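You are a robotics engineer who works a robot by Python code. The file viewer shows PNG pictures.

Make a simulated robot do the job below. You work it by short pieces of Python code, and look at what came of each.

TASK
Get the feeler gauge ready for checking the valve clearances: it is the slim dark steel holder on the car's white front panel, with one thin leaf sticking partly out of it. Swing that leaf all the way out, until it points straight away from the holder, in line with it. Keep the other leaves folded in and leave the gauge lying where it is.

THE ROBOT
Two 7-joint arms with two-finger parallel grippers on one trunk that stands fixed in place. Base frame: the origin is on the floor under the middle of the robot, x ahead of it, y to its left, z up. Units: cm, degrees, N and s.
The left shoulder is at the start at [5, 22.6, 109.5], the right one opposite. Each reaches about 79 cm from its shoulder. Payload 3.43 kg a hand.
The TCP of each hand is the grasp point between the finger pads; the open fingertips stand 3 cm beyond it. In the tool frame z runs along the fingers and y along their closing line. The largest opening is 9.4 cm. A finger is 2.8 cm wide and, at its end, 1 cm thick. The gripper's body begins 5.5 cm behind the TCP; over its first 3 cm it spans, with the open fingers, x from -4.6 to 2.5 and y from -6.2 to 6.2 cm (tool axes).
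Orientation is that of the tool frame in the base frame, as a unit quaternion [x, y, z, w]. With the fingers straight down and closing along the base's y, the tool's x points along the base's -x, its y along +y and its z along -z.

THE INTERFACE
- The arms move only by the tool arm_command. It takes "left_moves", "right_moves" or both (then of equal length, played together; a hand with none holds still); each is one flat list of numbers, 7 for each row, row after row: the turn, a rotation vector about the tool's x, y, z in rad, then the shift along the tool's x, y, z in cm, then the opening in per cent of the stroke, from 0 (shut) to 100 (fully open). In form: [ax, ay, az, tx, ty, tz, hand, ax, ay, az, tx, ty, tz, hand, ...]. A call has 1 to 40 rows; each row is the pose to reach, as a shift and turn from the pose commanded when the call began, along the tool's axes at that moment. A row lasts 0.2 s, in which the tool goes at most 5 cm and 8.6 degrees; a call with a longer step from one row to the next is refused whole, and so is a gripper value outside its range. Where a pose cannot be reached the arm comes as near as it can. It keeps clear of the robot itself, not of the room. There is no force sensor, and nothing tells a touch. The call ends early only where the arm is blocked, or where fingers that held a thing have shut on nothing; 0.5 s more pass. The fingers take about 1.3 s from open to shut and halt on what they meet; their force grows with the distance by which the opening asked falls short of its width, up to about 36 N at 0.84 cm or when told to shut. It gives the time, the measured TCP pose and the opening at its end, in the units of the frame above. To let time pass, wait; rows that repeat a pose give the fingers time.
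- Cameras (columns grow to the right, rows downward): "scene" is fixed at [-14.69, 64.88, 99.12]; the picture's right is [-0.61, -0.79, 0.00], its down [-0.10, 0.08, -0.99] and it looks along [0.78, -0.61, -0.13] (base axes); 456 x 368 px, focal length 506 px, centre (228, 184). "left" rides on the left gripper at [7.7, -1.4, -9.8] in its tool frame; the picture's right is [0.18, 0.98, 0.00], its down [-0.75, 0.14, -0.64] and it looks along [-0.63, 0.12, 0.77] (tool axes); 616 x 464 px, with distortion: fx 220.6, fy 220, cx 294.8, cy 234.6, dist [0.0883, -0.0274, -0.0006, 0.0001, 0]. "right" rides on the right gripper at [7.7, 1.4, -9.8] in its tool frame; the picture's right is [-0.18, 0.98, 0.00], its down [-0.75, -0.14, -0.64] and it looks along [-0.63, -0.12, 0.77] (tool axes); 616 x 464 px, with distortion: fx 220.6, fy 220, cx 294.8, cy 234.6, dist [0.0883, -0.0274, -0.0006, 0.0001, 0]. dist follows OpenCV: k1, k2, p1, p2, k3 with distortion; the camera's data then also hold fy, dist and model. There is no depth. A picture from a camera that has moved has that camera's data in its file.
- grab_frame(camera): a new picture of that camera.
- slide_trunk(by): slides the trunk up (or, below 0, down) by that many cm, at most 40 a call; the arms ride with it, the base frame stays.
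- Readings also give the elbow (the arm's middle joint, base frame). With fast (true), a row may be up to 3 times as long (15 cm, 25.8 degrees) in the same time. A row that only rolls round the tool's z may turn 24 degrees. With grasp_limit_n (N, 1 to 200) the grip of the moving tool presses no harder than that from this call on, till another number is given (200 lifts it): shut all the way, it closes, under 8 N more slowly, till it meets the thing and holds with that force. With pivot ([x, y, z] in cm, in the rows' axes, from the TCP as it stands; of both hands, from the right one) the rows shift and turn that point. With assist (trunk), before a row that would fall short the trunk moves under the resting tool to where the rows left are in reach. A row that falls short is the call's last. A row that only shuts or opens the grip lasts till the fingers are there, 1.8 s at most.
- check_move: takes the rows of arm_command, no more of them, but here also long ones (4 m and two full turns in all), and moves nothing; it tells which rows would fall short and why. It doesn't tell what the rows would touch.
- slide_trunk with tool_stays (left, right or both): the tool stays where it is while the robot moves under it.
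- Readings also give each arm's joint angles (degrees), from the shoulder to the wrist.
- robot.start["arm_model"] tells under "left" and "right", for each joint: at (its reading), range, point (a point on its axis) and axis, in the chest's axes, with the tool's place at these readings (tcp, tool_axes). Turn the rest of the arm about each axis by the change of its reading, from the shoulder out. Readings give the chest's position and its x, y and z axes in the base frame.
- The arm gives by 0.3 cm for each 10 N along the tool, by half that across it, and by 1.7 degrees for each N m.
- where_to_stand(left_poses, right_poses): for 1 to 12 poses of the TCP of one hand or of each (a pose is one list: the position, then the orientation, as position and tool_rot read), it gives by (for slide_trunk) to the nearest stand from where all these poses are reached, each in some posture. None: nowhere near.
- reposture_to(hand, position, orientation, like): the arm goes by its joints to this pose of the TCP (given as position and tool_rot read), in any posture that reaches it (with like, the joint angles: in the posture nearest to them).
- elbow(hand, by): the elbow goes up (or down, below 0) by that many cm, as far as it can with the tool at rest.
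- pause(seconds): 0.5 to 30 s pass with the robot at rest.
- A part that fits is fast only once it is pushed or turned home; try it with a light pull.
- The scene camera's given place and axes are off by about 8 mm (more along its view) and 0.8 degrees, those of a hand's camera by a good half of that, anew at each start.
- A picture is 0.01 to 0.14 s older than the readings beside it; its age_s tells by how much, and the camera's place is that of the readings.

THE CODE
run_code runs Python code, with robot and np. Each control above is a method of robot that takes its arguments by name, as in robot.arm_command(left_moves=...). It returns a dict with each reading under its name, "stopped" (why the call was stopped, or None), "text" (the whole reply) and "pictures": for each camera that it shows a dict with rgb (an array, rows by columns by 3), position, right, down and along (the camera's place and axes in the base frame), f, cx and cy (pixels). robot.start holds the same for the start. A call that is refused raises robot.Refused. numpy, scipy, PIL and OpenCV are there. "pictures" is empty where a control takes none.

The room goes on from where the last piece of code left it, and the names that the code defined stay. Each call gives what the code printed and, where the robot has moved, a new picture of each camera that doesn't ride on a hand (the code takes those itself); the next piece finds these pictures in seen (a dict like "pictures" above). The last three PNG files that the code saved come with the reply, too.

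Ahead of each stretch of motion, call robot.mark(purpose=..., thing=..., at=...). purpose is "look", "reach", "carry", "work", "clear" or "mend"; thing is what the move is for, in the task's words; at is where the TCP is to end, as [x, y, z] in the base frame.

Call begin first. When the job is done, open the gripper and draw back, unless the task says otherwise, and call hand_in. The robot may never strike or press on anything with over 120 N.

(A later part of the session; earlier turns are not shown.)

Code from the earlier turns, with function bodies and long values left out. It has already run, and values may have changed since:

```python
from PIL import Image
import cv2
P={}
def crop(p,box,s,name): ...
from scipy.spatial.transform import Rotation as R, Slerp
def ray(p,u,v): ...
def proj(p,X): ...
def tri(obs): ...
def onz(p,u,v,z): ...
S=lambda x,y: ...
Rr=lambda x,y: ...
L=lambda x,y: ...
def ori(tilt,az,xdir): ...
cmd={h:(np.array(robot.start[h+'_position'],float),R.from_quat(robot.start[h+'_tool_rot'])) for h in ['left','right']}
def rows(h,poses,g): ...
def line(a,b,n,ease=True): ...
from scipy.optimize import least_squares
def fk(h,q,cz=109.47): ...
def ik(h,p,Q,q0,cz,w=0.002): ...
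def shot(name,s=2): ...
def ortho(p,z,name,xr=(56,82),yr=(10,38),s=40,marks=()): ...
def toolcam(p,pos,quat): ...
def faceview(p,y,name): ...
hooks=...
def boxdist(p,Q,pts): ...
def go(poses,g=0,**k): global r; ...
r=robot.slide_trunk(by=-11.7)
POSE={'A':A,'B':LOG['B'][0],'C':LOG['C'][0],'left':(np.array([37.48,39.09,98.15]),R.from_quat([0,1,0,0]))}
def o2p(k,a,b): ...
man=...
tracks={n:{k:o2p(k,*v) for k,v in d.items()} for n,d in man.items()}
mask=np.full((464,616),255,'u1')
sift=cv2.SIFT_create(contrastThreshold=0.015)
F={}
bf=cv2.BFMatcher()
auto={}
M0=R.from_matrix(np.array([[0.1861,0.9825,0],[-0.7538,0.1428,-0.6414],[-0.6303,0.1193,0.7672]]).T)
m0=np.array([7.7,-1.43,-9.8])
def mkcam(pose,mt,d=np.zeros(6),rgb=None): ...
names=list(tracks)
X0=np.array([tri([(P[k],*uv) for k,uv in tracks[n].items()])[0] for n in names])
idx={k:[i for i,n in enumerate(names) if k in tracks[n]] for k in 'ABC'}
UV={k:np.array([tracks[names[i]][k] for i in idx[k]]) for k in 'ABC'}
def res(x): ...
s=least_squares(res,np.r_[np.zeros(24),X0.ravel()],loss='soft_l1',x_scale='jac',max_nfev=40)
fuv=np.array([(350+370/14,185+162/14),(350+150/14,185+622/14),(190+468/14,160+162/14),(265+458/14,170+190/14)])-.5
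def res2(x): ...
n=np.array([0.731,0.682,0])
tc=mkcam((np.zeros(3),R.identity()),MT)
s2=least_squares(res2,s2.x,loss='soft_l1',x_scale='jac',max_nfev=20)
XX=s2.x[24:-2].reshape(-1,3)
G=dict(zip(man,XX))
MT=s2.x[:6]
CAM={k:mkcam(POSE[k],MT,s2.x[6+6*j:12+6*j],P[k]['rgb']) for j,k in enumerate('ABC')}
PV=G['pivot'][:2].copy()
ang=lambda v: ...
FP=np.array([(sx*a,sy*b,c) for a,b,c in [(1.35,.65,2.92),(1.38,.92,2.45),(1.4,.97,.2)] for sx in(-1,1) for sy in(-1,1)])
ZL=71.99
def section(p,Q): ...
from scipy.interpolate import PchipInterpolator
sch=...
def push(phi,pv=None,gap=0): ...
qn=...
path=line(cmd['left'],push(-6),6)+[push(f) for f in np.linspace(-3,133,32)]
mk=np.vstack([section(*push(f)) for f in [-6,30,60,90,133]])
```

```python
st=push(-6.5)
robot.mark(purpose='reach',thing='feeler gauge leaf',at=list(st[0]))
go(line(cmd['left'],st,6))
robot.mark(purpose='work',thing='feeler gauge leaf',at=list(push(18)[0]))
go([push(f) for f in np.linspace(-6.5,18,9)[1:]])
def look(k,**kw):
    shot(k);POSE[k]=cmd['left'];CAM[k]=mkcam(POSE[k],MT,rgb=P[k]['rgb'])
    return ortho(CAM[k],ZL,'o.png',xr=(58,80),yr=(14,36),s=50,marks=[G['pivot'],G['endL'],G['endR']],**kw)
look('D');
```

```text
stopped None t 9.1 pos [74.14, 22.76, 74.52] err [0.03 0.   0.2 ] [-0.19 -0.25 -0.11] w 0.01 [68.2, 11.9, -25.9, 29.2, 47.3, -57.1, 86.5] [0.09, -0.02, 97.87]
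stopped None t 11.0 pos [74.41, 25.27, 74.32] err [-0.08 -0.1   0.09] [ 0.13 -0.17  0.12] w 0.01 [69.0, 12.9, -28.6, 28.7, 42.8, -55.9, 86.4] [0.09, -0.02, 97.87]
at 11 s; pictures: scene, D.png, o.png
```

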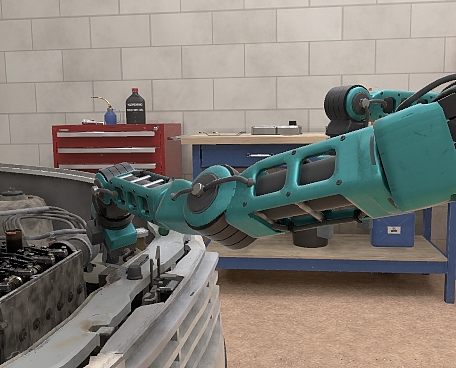

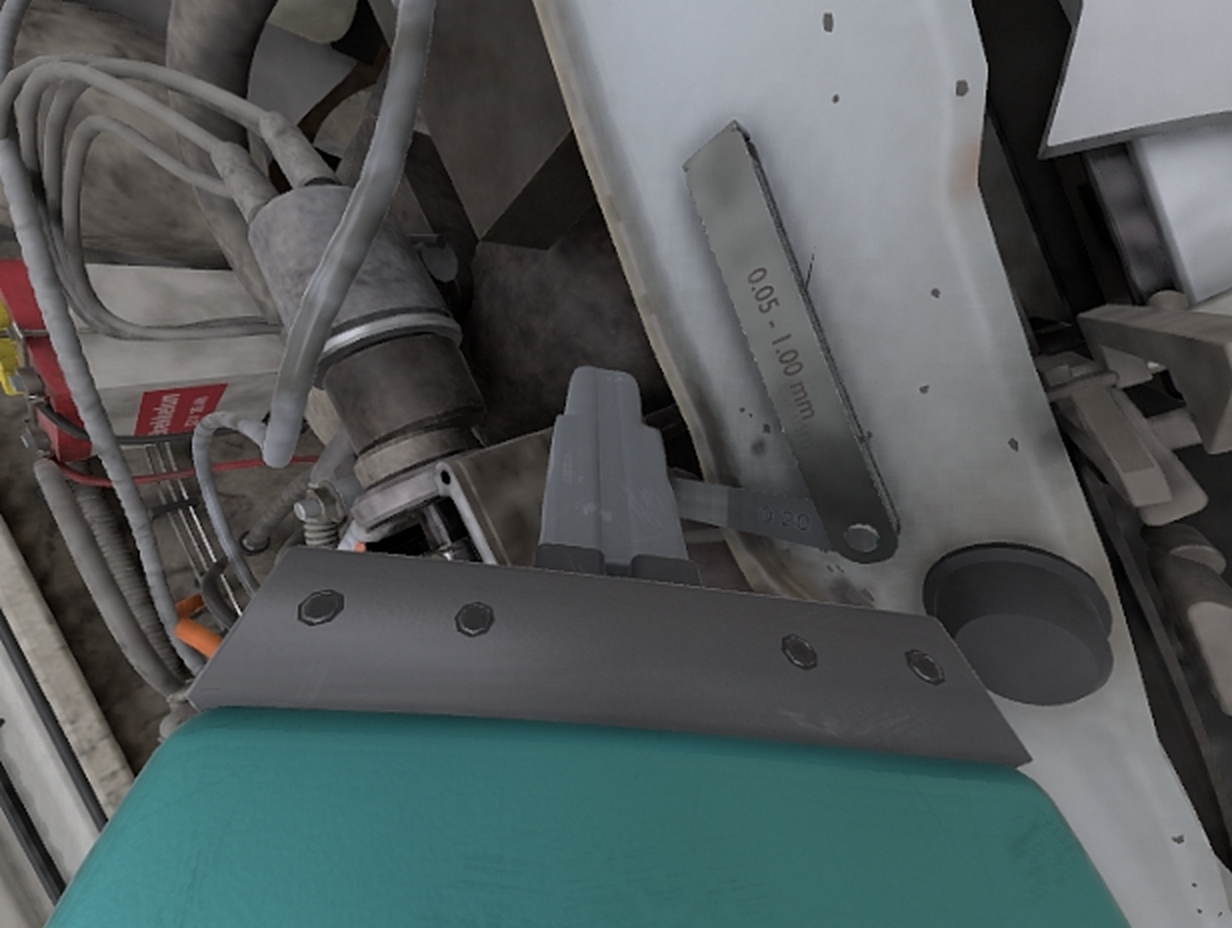

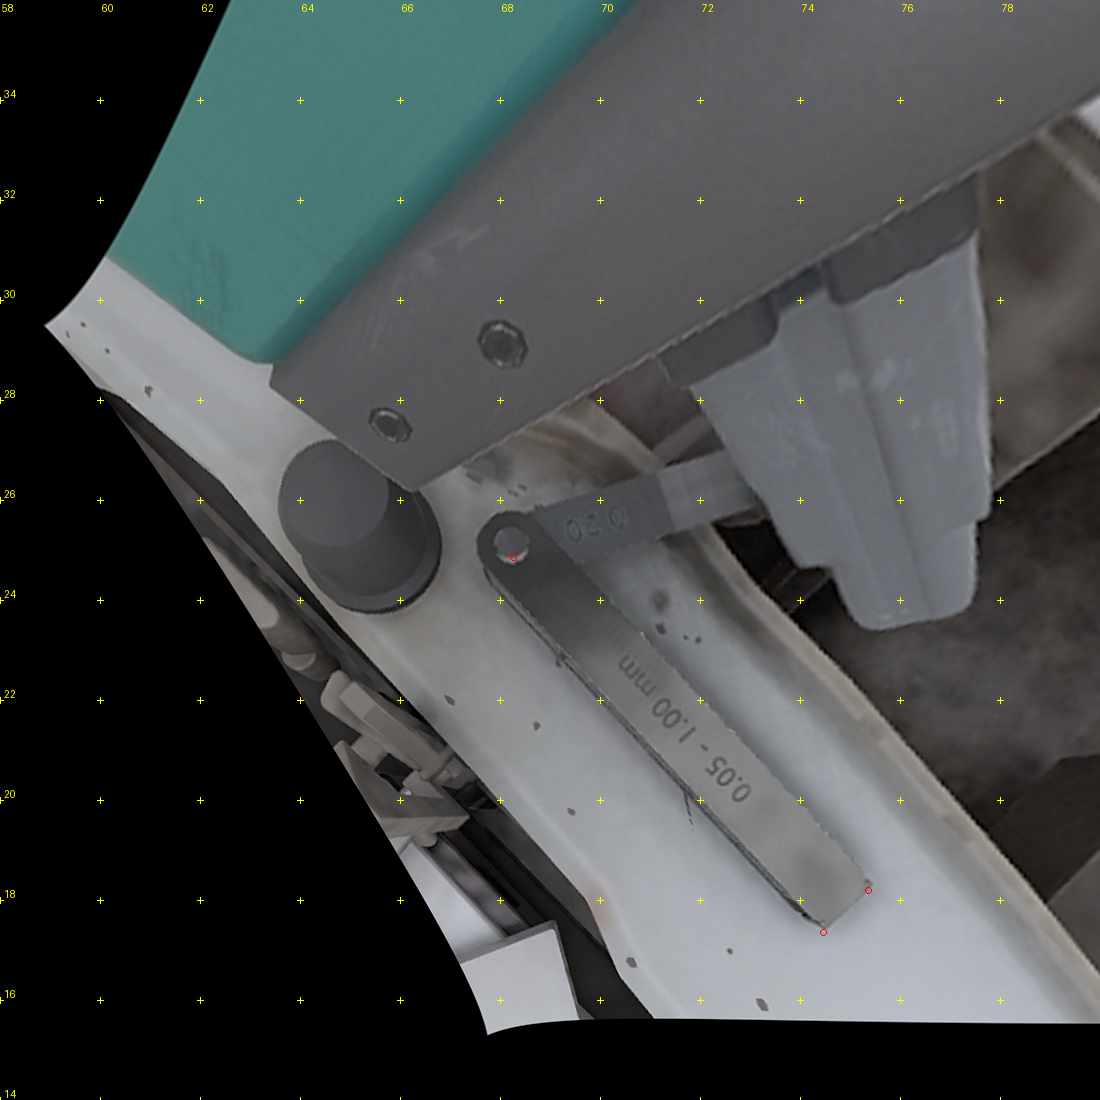

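```python
robot.mark(purpose='work',thing='feeler gauge leaf',at=list(push(58)[0]))
go([push(f) for f in np.linspace(18,58,12)[1:]])
look('E');
```

```text
stopped None t 13.6 pos [72.51, 29.88, 74.4] err [ 0.01 -0.16  0.13] [-0.28  0.07 -0.2 ] w 0.01 [68.6, 17.5, -33.3, 34.3, 37.8, -64.1, 81.0] [0.09, -0.03, 97.87]
at 14 s; pictures: scene, E.png, o.png
```

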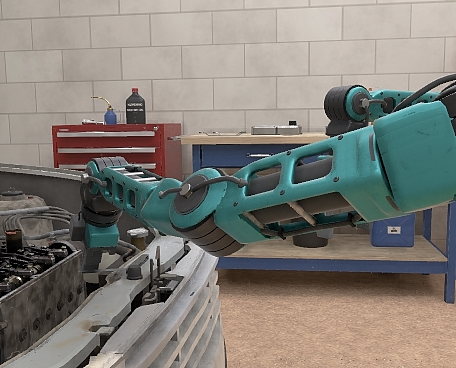

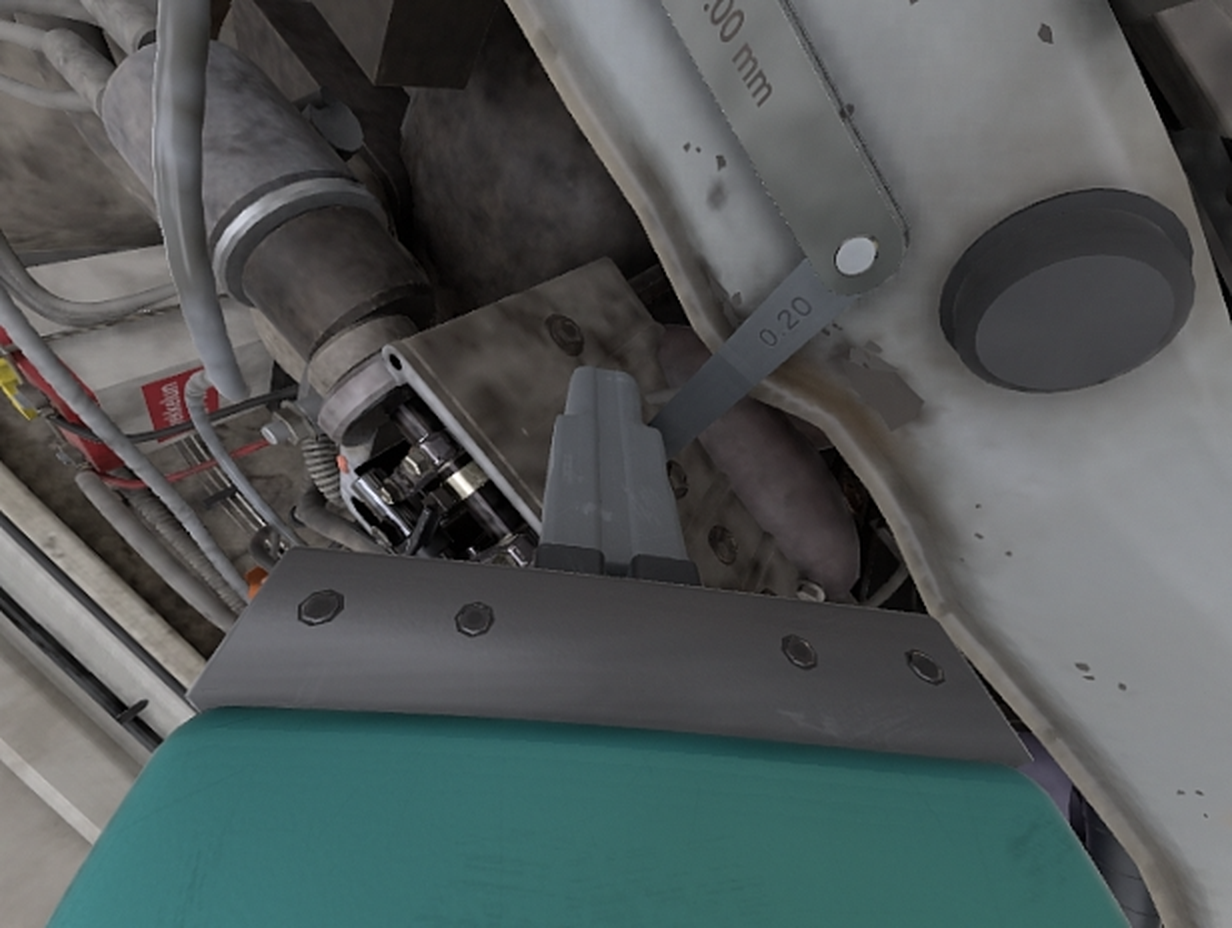

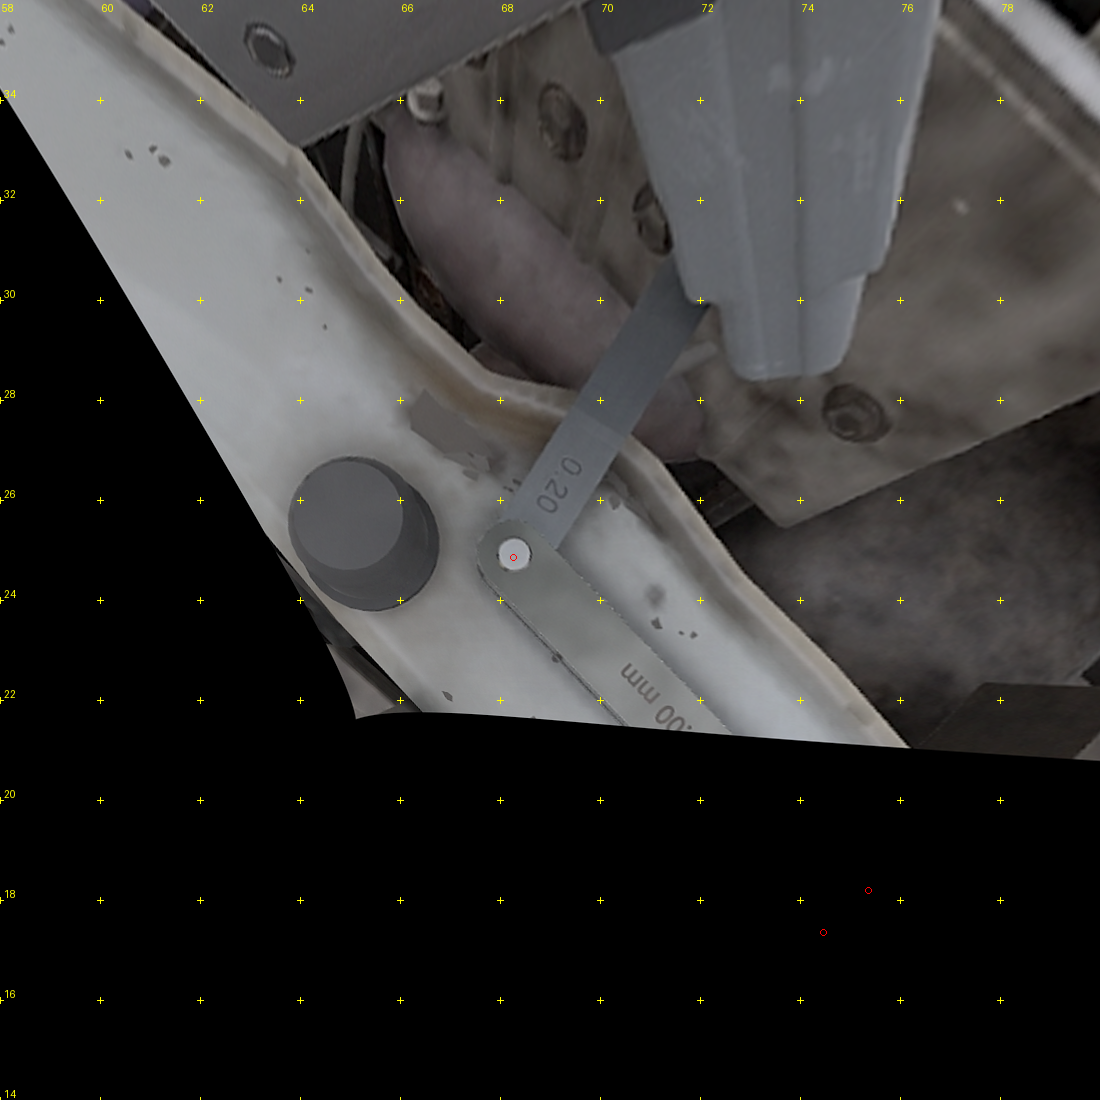

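```python
CAM['left']=mkcam(POSE['left'],MT,rgb=P['left']['rgb']);CAM['right']=P['right'];CAM['scene']=P['scene']
ims=[]
for k in ['A','B','E','left','right','scene']:
    ortho(CAM[k],71.17,'t.png',xr=(60,74),yr=(22,36),s=36);ims.append(np.array(Image.open('t.png')))
Image.fromarray(np.vstack([np.hstack(ims[:3]),np.hstack(ims[3:])])).save('t.png')
print({k:CAM[k]['position'].round(1) for k in CAM})
```

```text
{'A': array([61.3, 20.6, 99.8]), 'B': array([69.1, 18. , 99.9]), 'C': array([69.1, 18.1, 88.3]), 'D': array([69.4, 19.8, 83.7]), 'E': array([67.5, 22.7, 82.4]), 'left': array([ 30. ,  37.5, 107.5]), 'right': array([ 33.2,  -1.7, 103.9]), 'scene': array([-14.7,  64.9,  99.1])}
at 14 s; pictures: t.png
```

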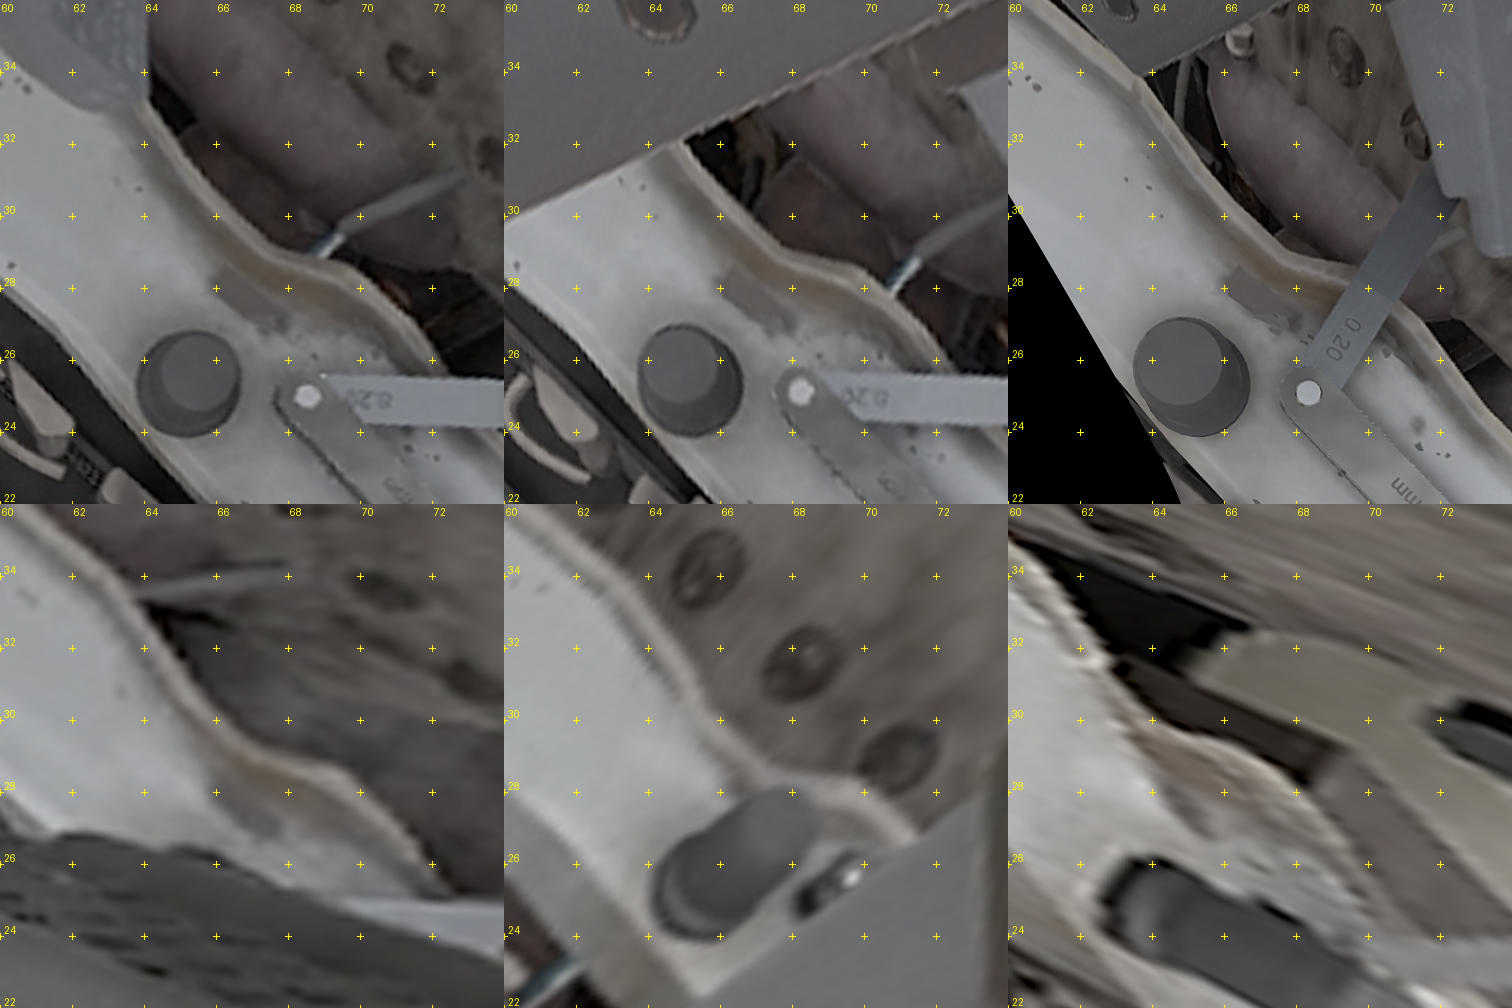

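```python
robot.mark(purpose='work',thing='feeler gauge leaf',at=list(push(112)[0]))
go([push(f) for f in np.linspace(58,112,15)[1:]])
rawF=look('F');
```

```text
stopped None t 16.7 pos [66.84, 32.18, 74.61] err [ 0.06 -0.14 -0.06] [-0.15 -0.32 -0.03] w 0.01 [64.5, 26.5, -37.2, 50.2, 43.9, -80.4, 67.3] [-0.03, -0.17, 97.57]
at 17 s; pictures: scene, F.png, o.png
```

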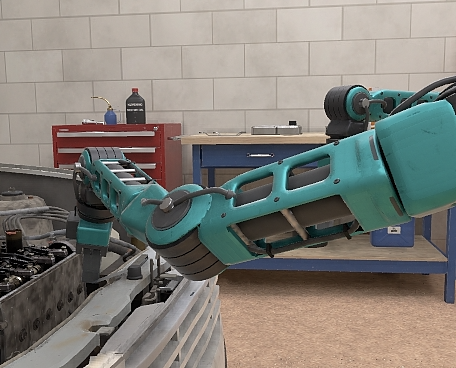

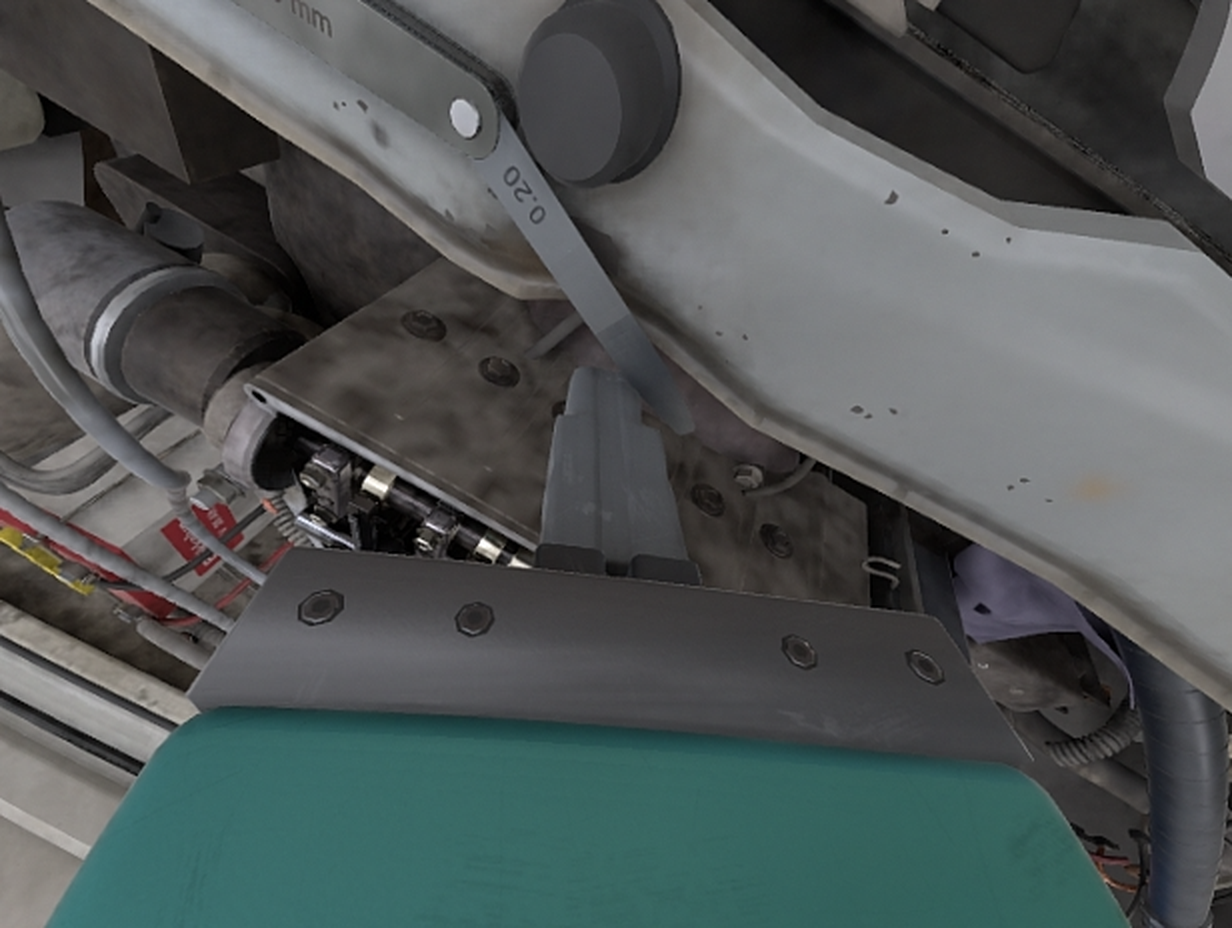

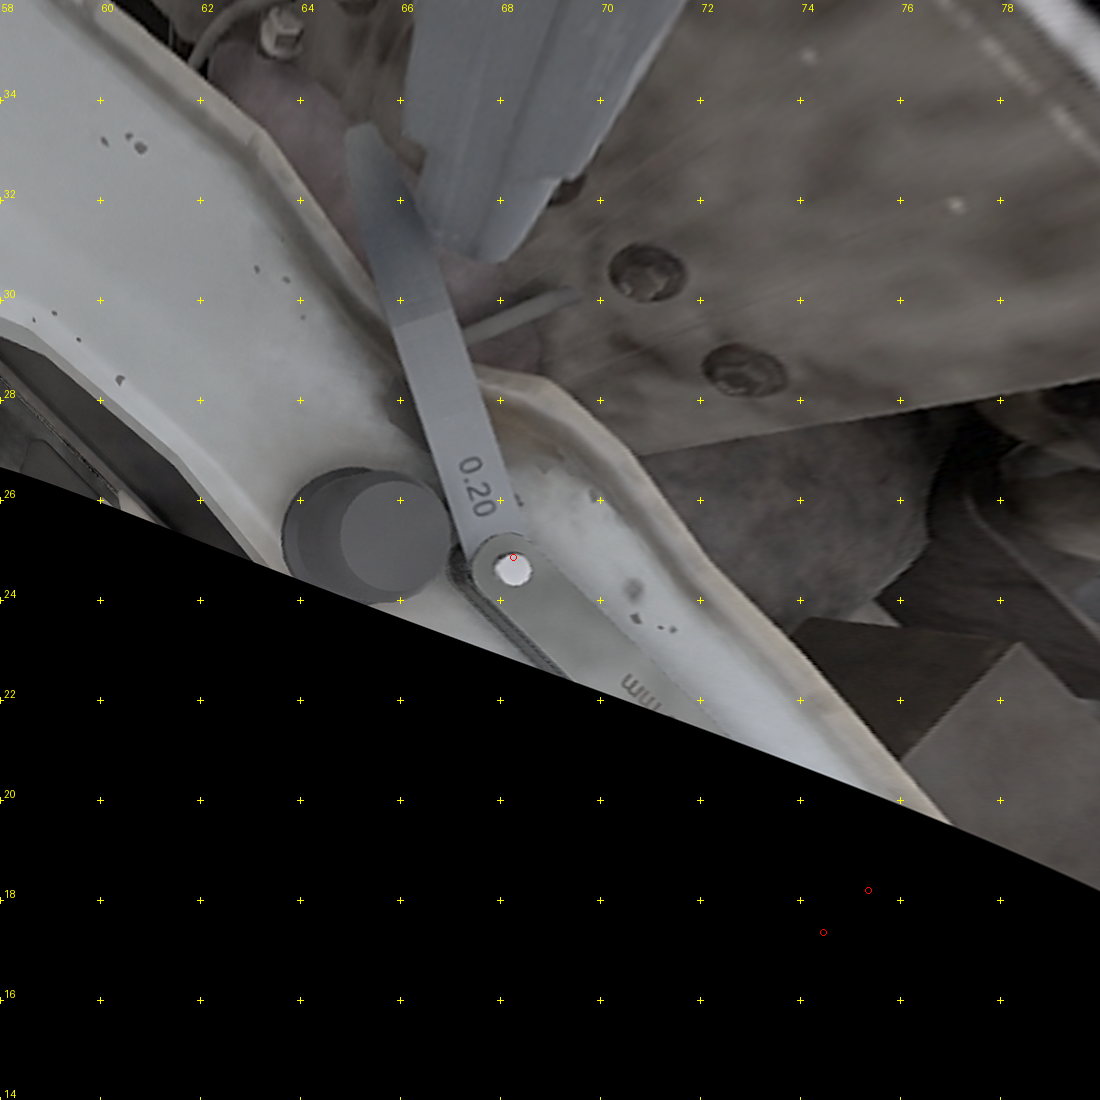

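```python
robot.mark(purpose='work',thing='feeler gauge leaf',at=list(push(135)[0]))
go([push(f) for f in [115.5,119,122.5,126,129,131.5,133.5,135]])
rawG=look('G');
```

```text
stopped None t 18.5 pos [65.5, 31.88, 74.63] err [ 1.63  0.41 -0.12] [ 0.92 -3.99  0.81] w 0.01 [60.5, 30.0, -36.8, 60.6, 43.6, -81.9, 67.6] [0.31, 0.2, 97.7]
at 19 s; pictures: scene, G.png, o.png
```

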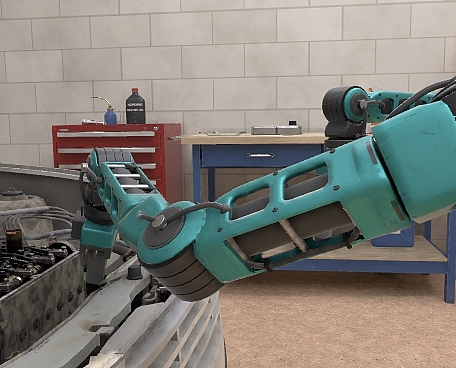

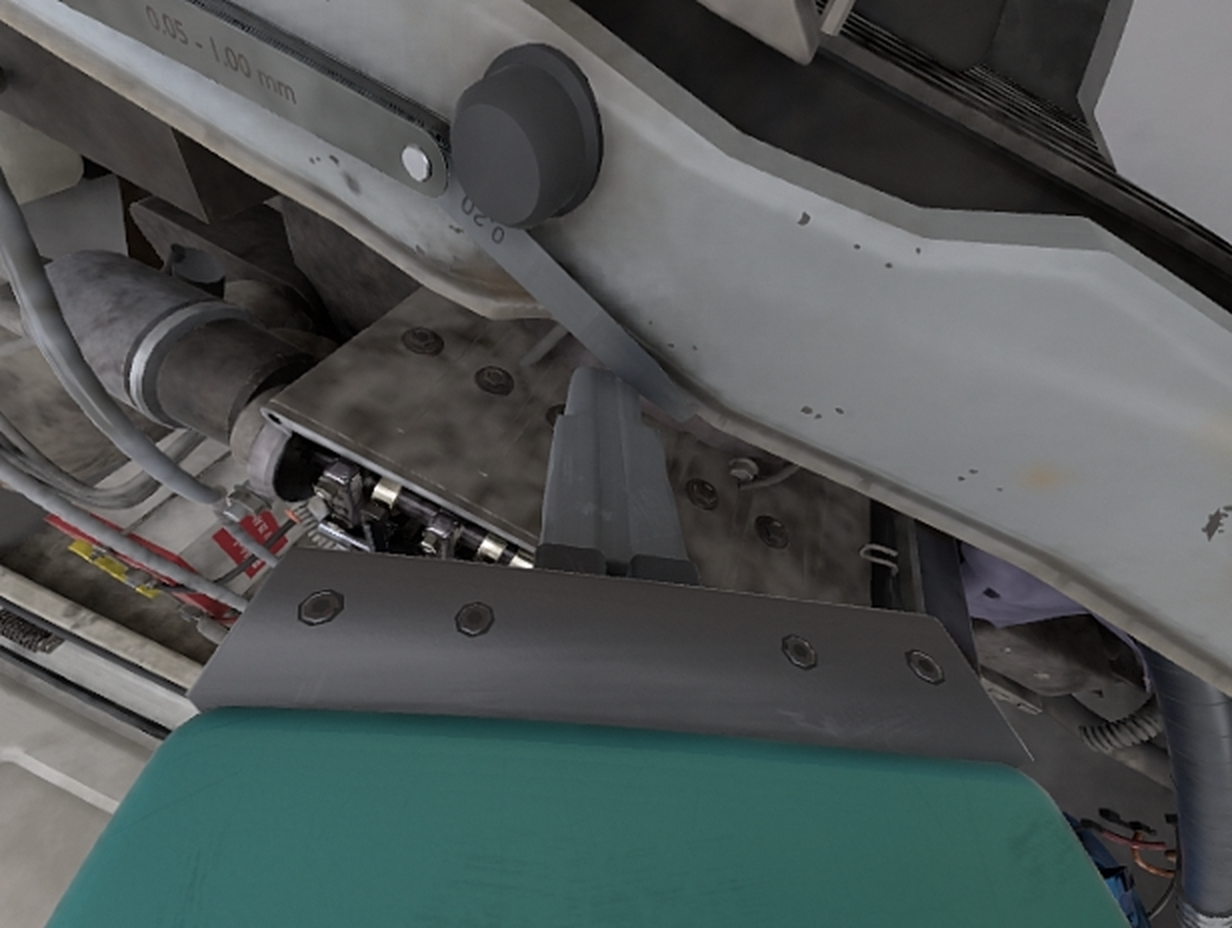

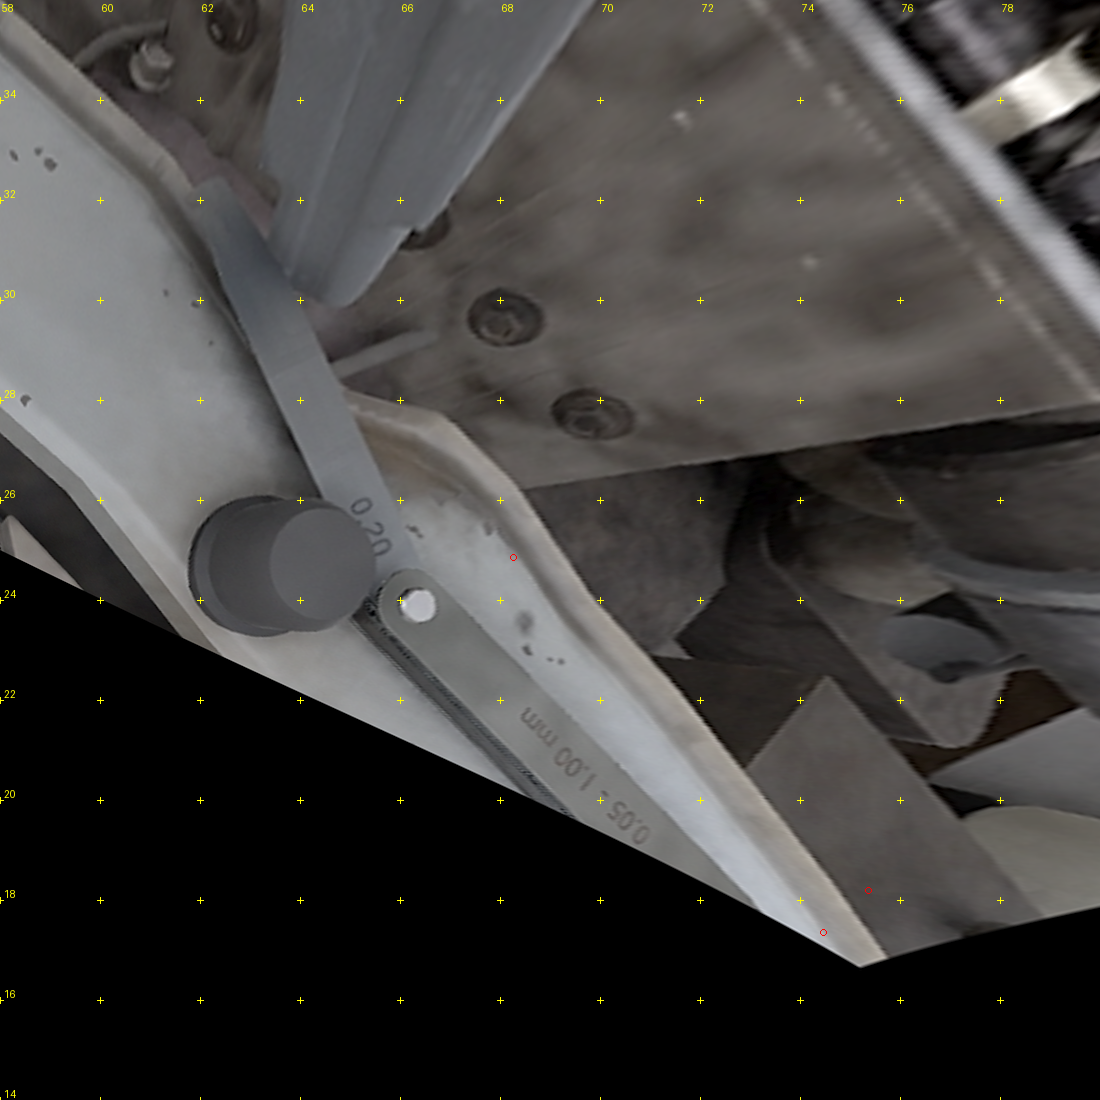

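```python
print(r['text'])
meas=(np.array(r['left_position']),R.from_quat(r['left_tool_rot']))
BOX=np.array([(sx*1.4,sy*1.0,3.0) for sx in(-1,1) for sy in(-1,1)])
print((meas[0]+meas[1].apply(BOX)).round(2));print((meas[0]+meas[1].apply(FP[:8])).round(2))
print('cmd',(cmd['left'][0]+cmd['left'][1].apply(BOX)).round(2))
# tracks from the maps shown so far
def m2p(k,a,b): return proj(CAM[k],[58+a/50,36-b/50,ZL])[0]
add={'s4':dict(D=(661,629),E=(656,623),F=(636,619),G=(527,651)),
's5':dict(D=(698,640),E=(694,634),F=(673,630),G=(560,661)),
's1':dict(D=(449,700),E=(448,696)),'s2':dict(D=(536,725)),'s3':dict(D=(571,811)),
's7':dict(E=(309,290),F=(286,280),G=(195,303)),'s8':dict(E=(279,280),F=(256,269),G=(166,293)),
's9':dict(D=(148,390),F=(120,380),G=(26,400)),
's10':dict(E=(325,327),F=(303,317),G=(211,343)),
's11':dict(E=(164,160),F=(140,148),G=(50,164)),'s12':dict(E=(128,154),F=(104,141),G=(14,156)),
'pivot':dict(D=(511,544),E=(514,553),F=(514,569),G=(419,606)),
'endL':dict(D=(871,885)),'endR':dict(D=(826,928)),
'rimc':dict(E=(303,150),F=(263,130),G=(174,152)),
'rimd':dict(F=(549,378),G=(444,413)),
}
tr=dict(tracks)
for nme,d in add.items():
    tr[nme]=dict(tr.get(nme,{}));tr[nme].update({k:m2p(k,*v) for k,v in d.items()})
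tr['s11']['A']=o2p('A',125,152);tr['s12']['A']=o2p('A',87,145)
PS=dict(POSE);PS['G']=meas
for k in 'DEFG':
    F[k]=sift.detectAndCompute(cv2.cvtColor(P[k]['rgb'],cv2.COLOR_RGB2GRAY),mask)
C0={k:mkcam(PS[k],MT) for k in 'ABCDEFG'}
for k1,k2 in ['CD','DE','EF','FG','AE','AF']:
    c=0
    for m,m2 in bf.knnMatch(F[k1][1],F[k2][1],k=2):
        if m.distance<0.7*m2.distance and c<20:
            a=np.array(F[k1][0][m.queryIdx].pt)-.25;b=np.array(F[k2][0][m.trainIdx].pt)-.25
            X,e=tri([(C0[k1],*a),(C0[k2],*b)])
            if max(e)<0.008*np.linalg.norm(X-C0[k1]['position']) and 30<X[2]<80:
                tr[k1+k2+str(c)]={k1:a,k2:b};c+=1
    print(k1,k2,c)
KS='ABCDEFG';nm=list(tr);Y0=np.array([tri([(C0[k],*uv) for k,uv in tr[q_].items()])[0] for q_ in nm])
ix={k:[i for i,q_ in enumerate(nm) if k in tr[q_]] for k in KS};U={k:np.array([tr[nm[i]][k] for i in ix[k]]) for k in KS}
def res3(x):
    mt=x[:6];zt,hw=x[48:50];X=x[50:].reshape(-1,3);o=[mt[:3]/.3,mt[3:]/.006]
    for j,k in enumerate(KS):
        d=x[6+6*j:12+6*j];o+=[d[:3]/.08,d[3:]/.003,((proj(mkcam(PS[k],mt,d),X[ix[k]])-U[k])/.35).ravel()]
    f=proj(mkcam((np.zeros(3),R.identity()),mt),np.array([(hw,4.7,zt),(-hw,4.7,zt),(hw,-4.7,zt),(hw,0,zt)]))-fuv
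    return np.r_[np.concatenate(o),f.ravel()/.6,(zt-2.95)/.25,(hw-1.38)/.05]
s3=least_squares(res3,np.r_[MT,np.zeros(42),2.93,1.35,Y0.ravel()],loss='soft_l1',x_scale='jac',max_nfev=14)
print(s3.x[:48].reshape(-1,6).round(3),s3.x[48:50])
G3=dict(zip(nm,s3.x[50:].reshape(-1,3)))
for q_ in dict.fromkeys(list(man)+list(add)): print(q_,G3[q_].round(2))
C3={k:mkcam(PS[k],s3.x[:6],s3.x[6+6*j:12+6*j],P[k]['rgb']) for j,k in enumerate(KS)}
ortho(C3['G'],71.9,'o.png',xr=(58,80),yr=(14,36),s=50,marks=[G3['pivot']]);crop(P['G'],(260,130,380,230),9,'a.png')
crop(seen['scene'],(60,220,170,320),9,'b.png')
```

```text
clock: 18.5
left_position: [65.5, 31.88, 74.63]
left_tool_rot: [-0.456, 0.865, -0.101, 0.181]
left_gripper_width: 0.01
left_joint angles: [60.5, 30.0, -36.8, 60.6, 43.6, -81.9, 67.6]
left_elbow: [29.34, 36.78, 85.38]
right_position: [41.18, -3.01, 82.43]
right_tool_rot: [0.001, 1.0, -0.002, -0.002]
right_gripper_width: 9.4
right_joint angles: [94.7, 21.2, -88.2, 101.3, -85.0, 92.6, -99.7]
right_elbow: [34.02, -31.69, 100.29]
left joints allow a turn about the tool's z of: [250.0, -150.0]
trunk travel left (down, up): [-0.5, 26.2]
chest position: [0.31, 0.2, 97.7]
chest axes: [[1.0, 0.0, -0.0045], [0.0, 1.0, -0.0013], [0.0045, 0.0013, 1.0]]
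[[68.2  32.44 72.54]
 [66.69 33.57 71.86]
 [66.74 30.13 71.92]
 [65.24 31.26 71.24]]
[[67.87 32.6  72.48]
 [66.89 33.33 72.04]
 [66.47 30.37 71.88]
 [65.5  31.1  71.44]
 [67.9  32.48 73.01]
 [66.52 33.51 72.38]
 [66.47 30.2  72.4 ]
 [65.09 31.23 71.77]]
cmd [[66.42 31.96 72.46]
 [64.89 33.1  71.87]
 [64.9  29.66 71.99]
 [63.37 30.8  71.39]]
C D 20
D E 17
E F 20
F G 20
A E 5
A F 4
[[-0.23  -0.19   0.418 -0.003  0.     0.008]
 [-0.031  0.061 -0.068 -0.001  0.    -0.   ]
 [ 0.034 -0.071 -0.059  0.002  0.    -0.   ]
 [ 0.007  0.036  0.066  0.001 -0.001  0.002]
 [-0.001 -0.118  0.015  0.004 -0.001  0.002]
 [-0.025 -0.049  0.052 -0.002  0.004 -0.002]
 [ 0.024  0.018 -0.059 -0.004 -0.002 -0.   ]
 [-0.041  0.15   0.026  0.001  0.001 -0.001]] [2.93368323 1.34977444]
pivot [68.22 24.83 72.3 ]
tip [77.46 24.53 72.19]
endL [75.33 18.22 72.16]
endR [74.42 17.38 72.21]
txt0 [70.41 24.74 72.14]
s1 [66.86 22.   71.35]
s2 [68.69 21.48 71.29]
s3 [69.43 19.66 71.18]
s4 [71.33 23.53 71.3 ]
s5 [72.12 23.3  71.3 ]
s6 [68.78 26.11 71.16]
s7 [63.89 30.72 71.31]
s8 [63.26 30.92 71.33]
s9 [60.38 28.63 71.22]
hook2 [67.2  19.24 73.32]
s10 [64.24 29.92 71.32]
s11 [60.81 33.47 71.35]
s12 [60.06 33.57 71.38]
rimc [63.59 34.29 70.77]
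rimd [69.73 28.74 70.98]
at 19 s; pictures: o.png, a.png, b.png
```

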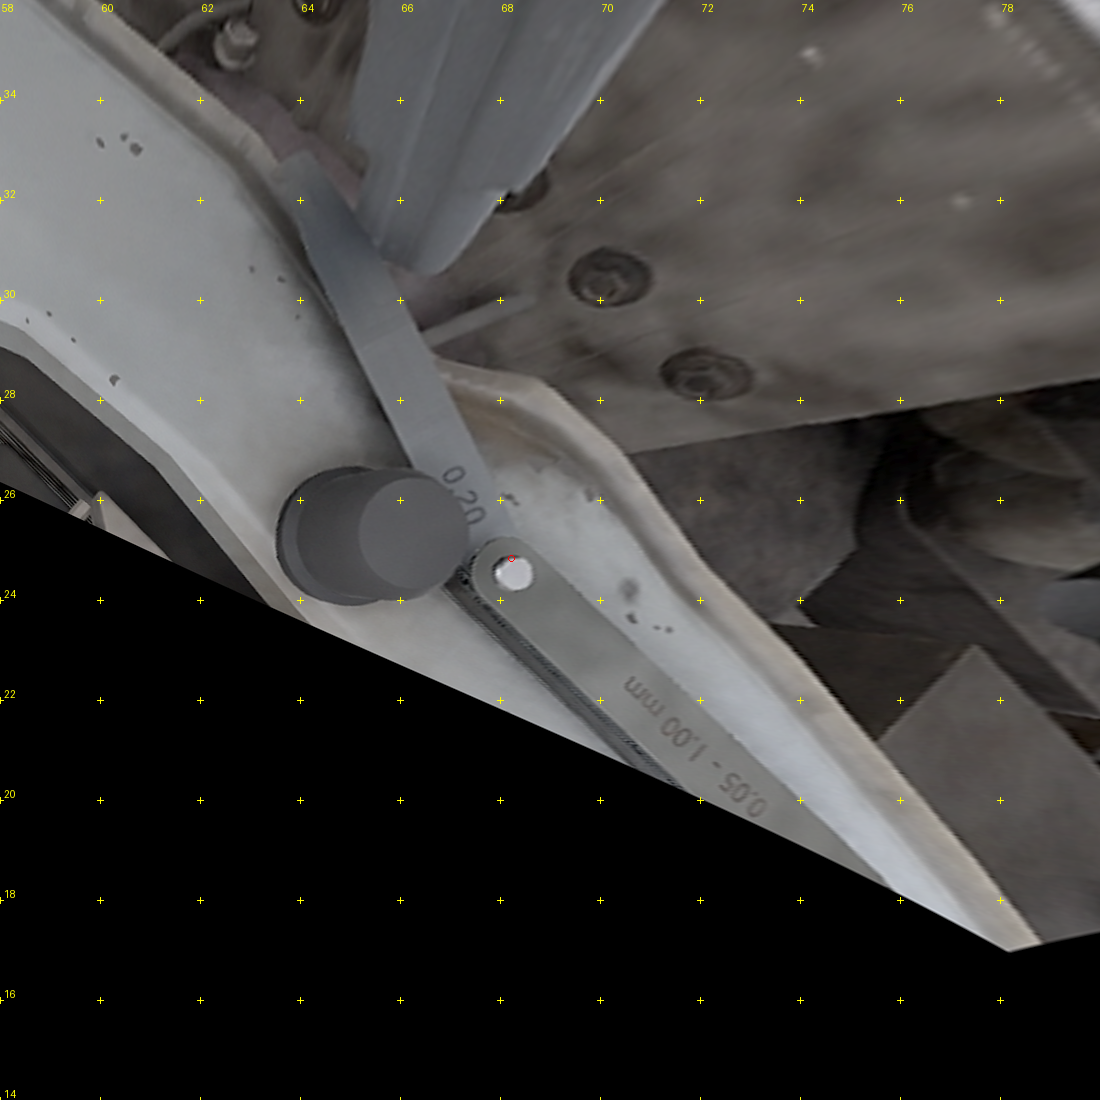

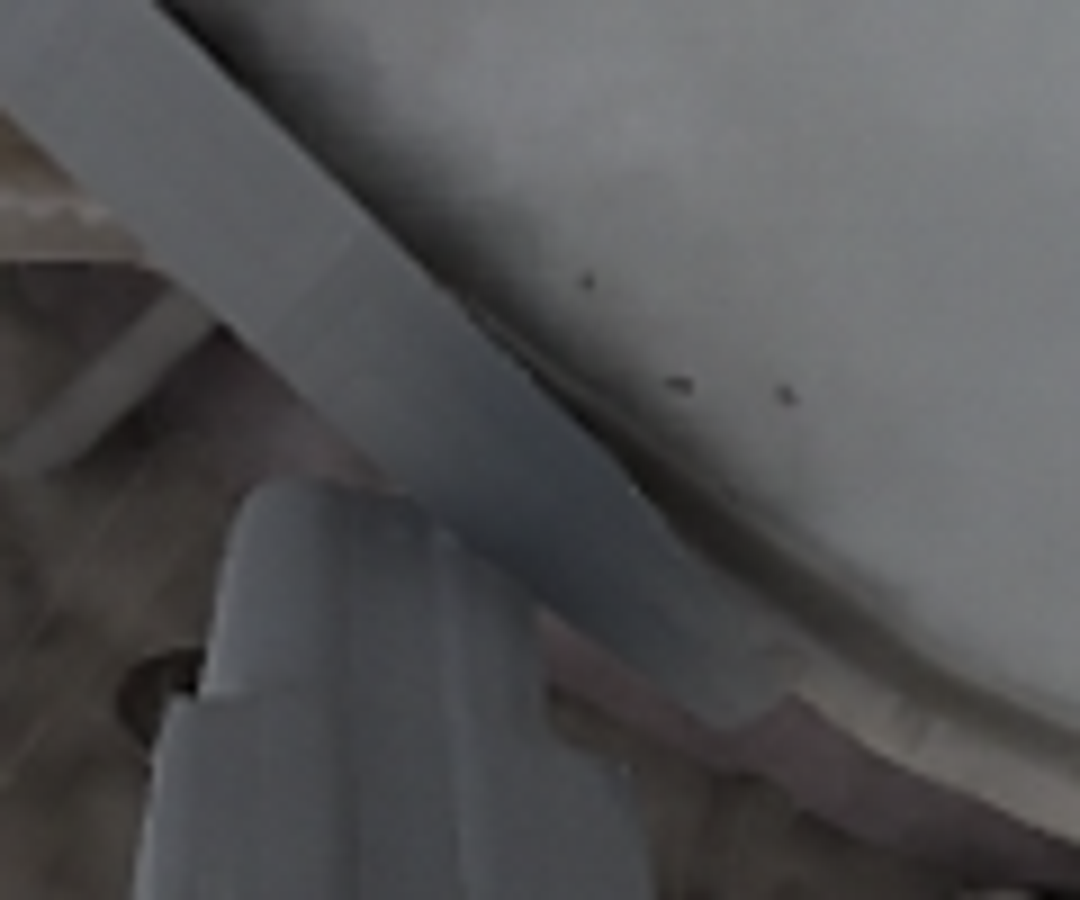

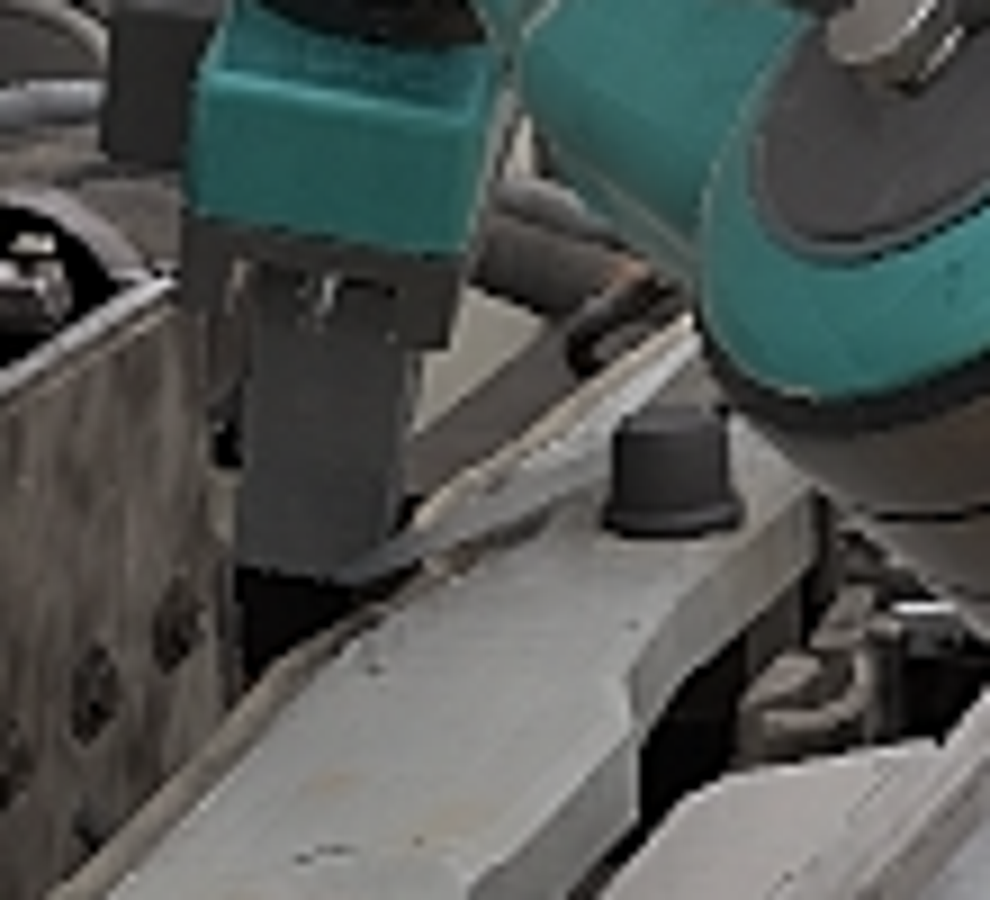

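```python
sc=dict(seen['scene']);st_=np.mean([robot.grab_frame(camera='scene')['pictures']['scene']['rgb'].astype(float) for _ in range(3)],0);sc['rgb']=st_.astype('u1')
box=(85,255,150,315);Sx=18
im=Image.fromarray(sc['rgb']).crop(box);im=im.resize((im.width*Sx,im.height*Sx),Image.BICUBIC);im=Image.fromarray(np.clip(np.array(im)*1.5,0,255).astype('u1'));im.save('b.png')
def sp(X): return ((proj(sc,X)[0]+.5-box[:2])*Sx).round(0)
print('s9',sp(G3['s9']),'s11',sp(G3['s11']),'s12',sp(G3['s12']),'rimc',sp(G3['rimc']),'orange',sp(onz(C3['G'],521,238,71.3)))
g2p=lambda a,b:proj(C3['G'],[58+a/50,36-b/50,71.9])[0]
top,e=tri([(C3['G'],*g2p(414,532)),(C3['E'],*m2p('E',347,513)),(C3['F'],*m2p('F',395,535))]);print('stop top',top,e,sp(top),'base',sp([*top[:2],71.35]))
for z in [71.3,71.5,71.7,71.9,72.1]:
    print(z,'tip',sp(onz(C3['G'],*g2p(295,160),z)),'left edge',sp(onz(C3['G'],*g2p(305,250),z)),sp(onz(C3['G'],*g2p(380,405),z)))
```

```text
s9 [707. 574.] s11 [192. 657.] s12 [215. 678.] rimc [-14. 655.] orange [103. 884.]
stop top [65.23 25.31 73.41] [0.02, 0.0, 0.02] [786. 164.] base [791. 366.]
71.3 tip [ 65. 560.] left edge [250. 513.] [500. 405.]
71.5 tip [ 85. 538.] left edge [266. 493.] [511. 387.]
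71.7 tip [104. 517.] left edge [281. 473.] [520. 370.]
71.9 tip [123. 495.] left edge [296. 452.] [531. 352.]
72.1 tip [142. 474.] left edge [312. 432.] [542. 334.]
at 19 s; pictures: b.png
```

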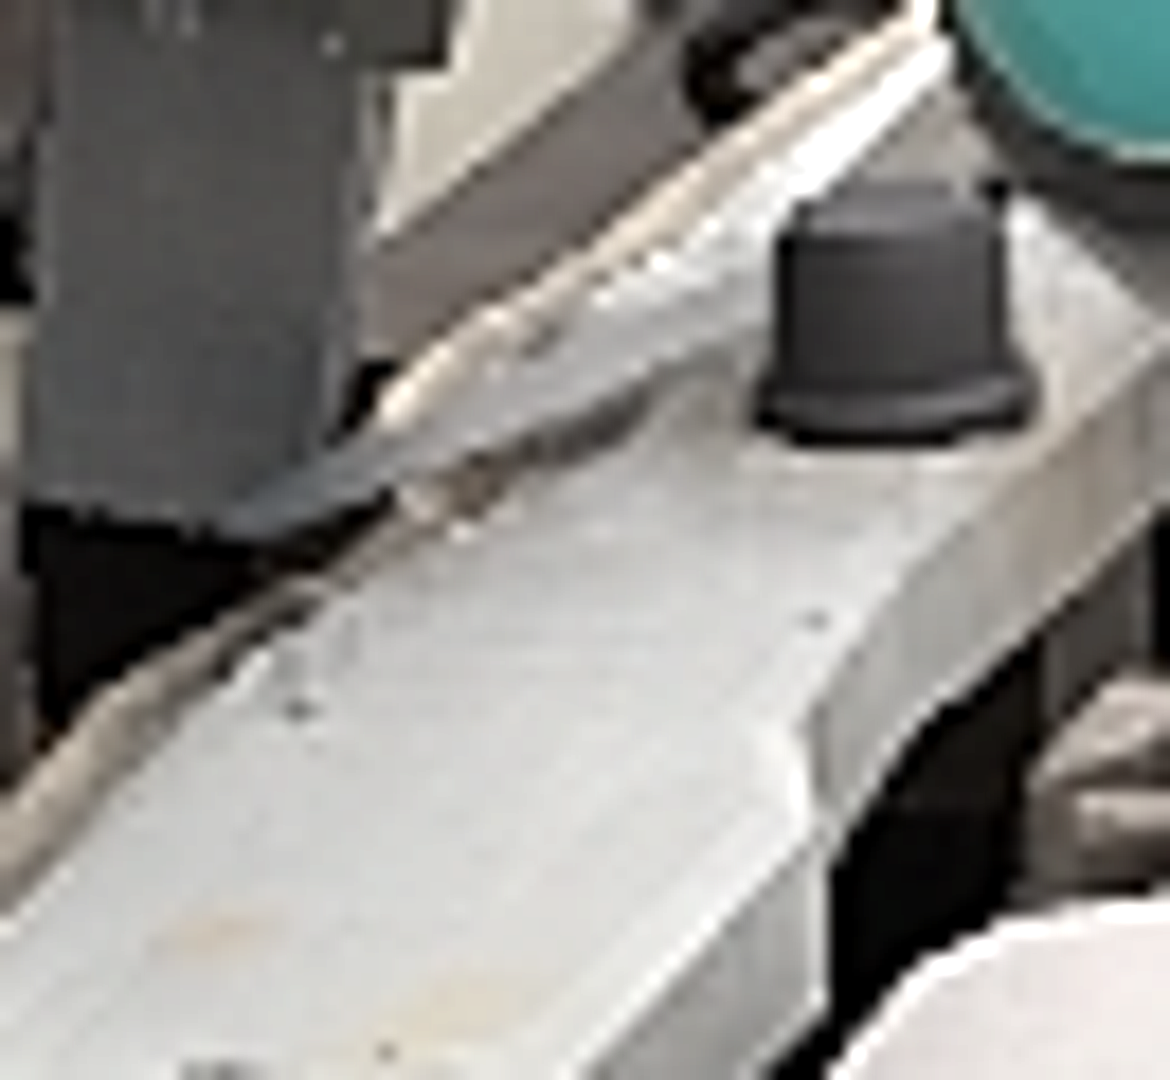

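```python
def push2(phi,zl=71.78):
    p,Q=push(phi);p=p.copy();p[2]=zl-Q.apply(FP)[:,2].min();return p,Q
robot.mark(purpose='mend',thing='feeler gauge leaf',at=list(push2(117)[0]))
go([push(129),push(123),push2(118.5,71.62),push2(117)])
look('H');
```

```text
stopped None t 19.8 pos [66.27, 32.16, 74.81] err [ 0.12 -0.12 -0.13] [ 0.16 -0.09 -0.06] w 0.01 [64.0, 27.1, -36.8, 52.2, 44.1, -82.4, 66.1] [0.01, -0.04, 97.8]
at 20 s; pictures: scene, H.png, o.png
```

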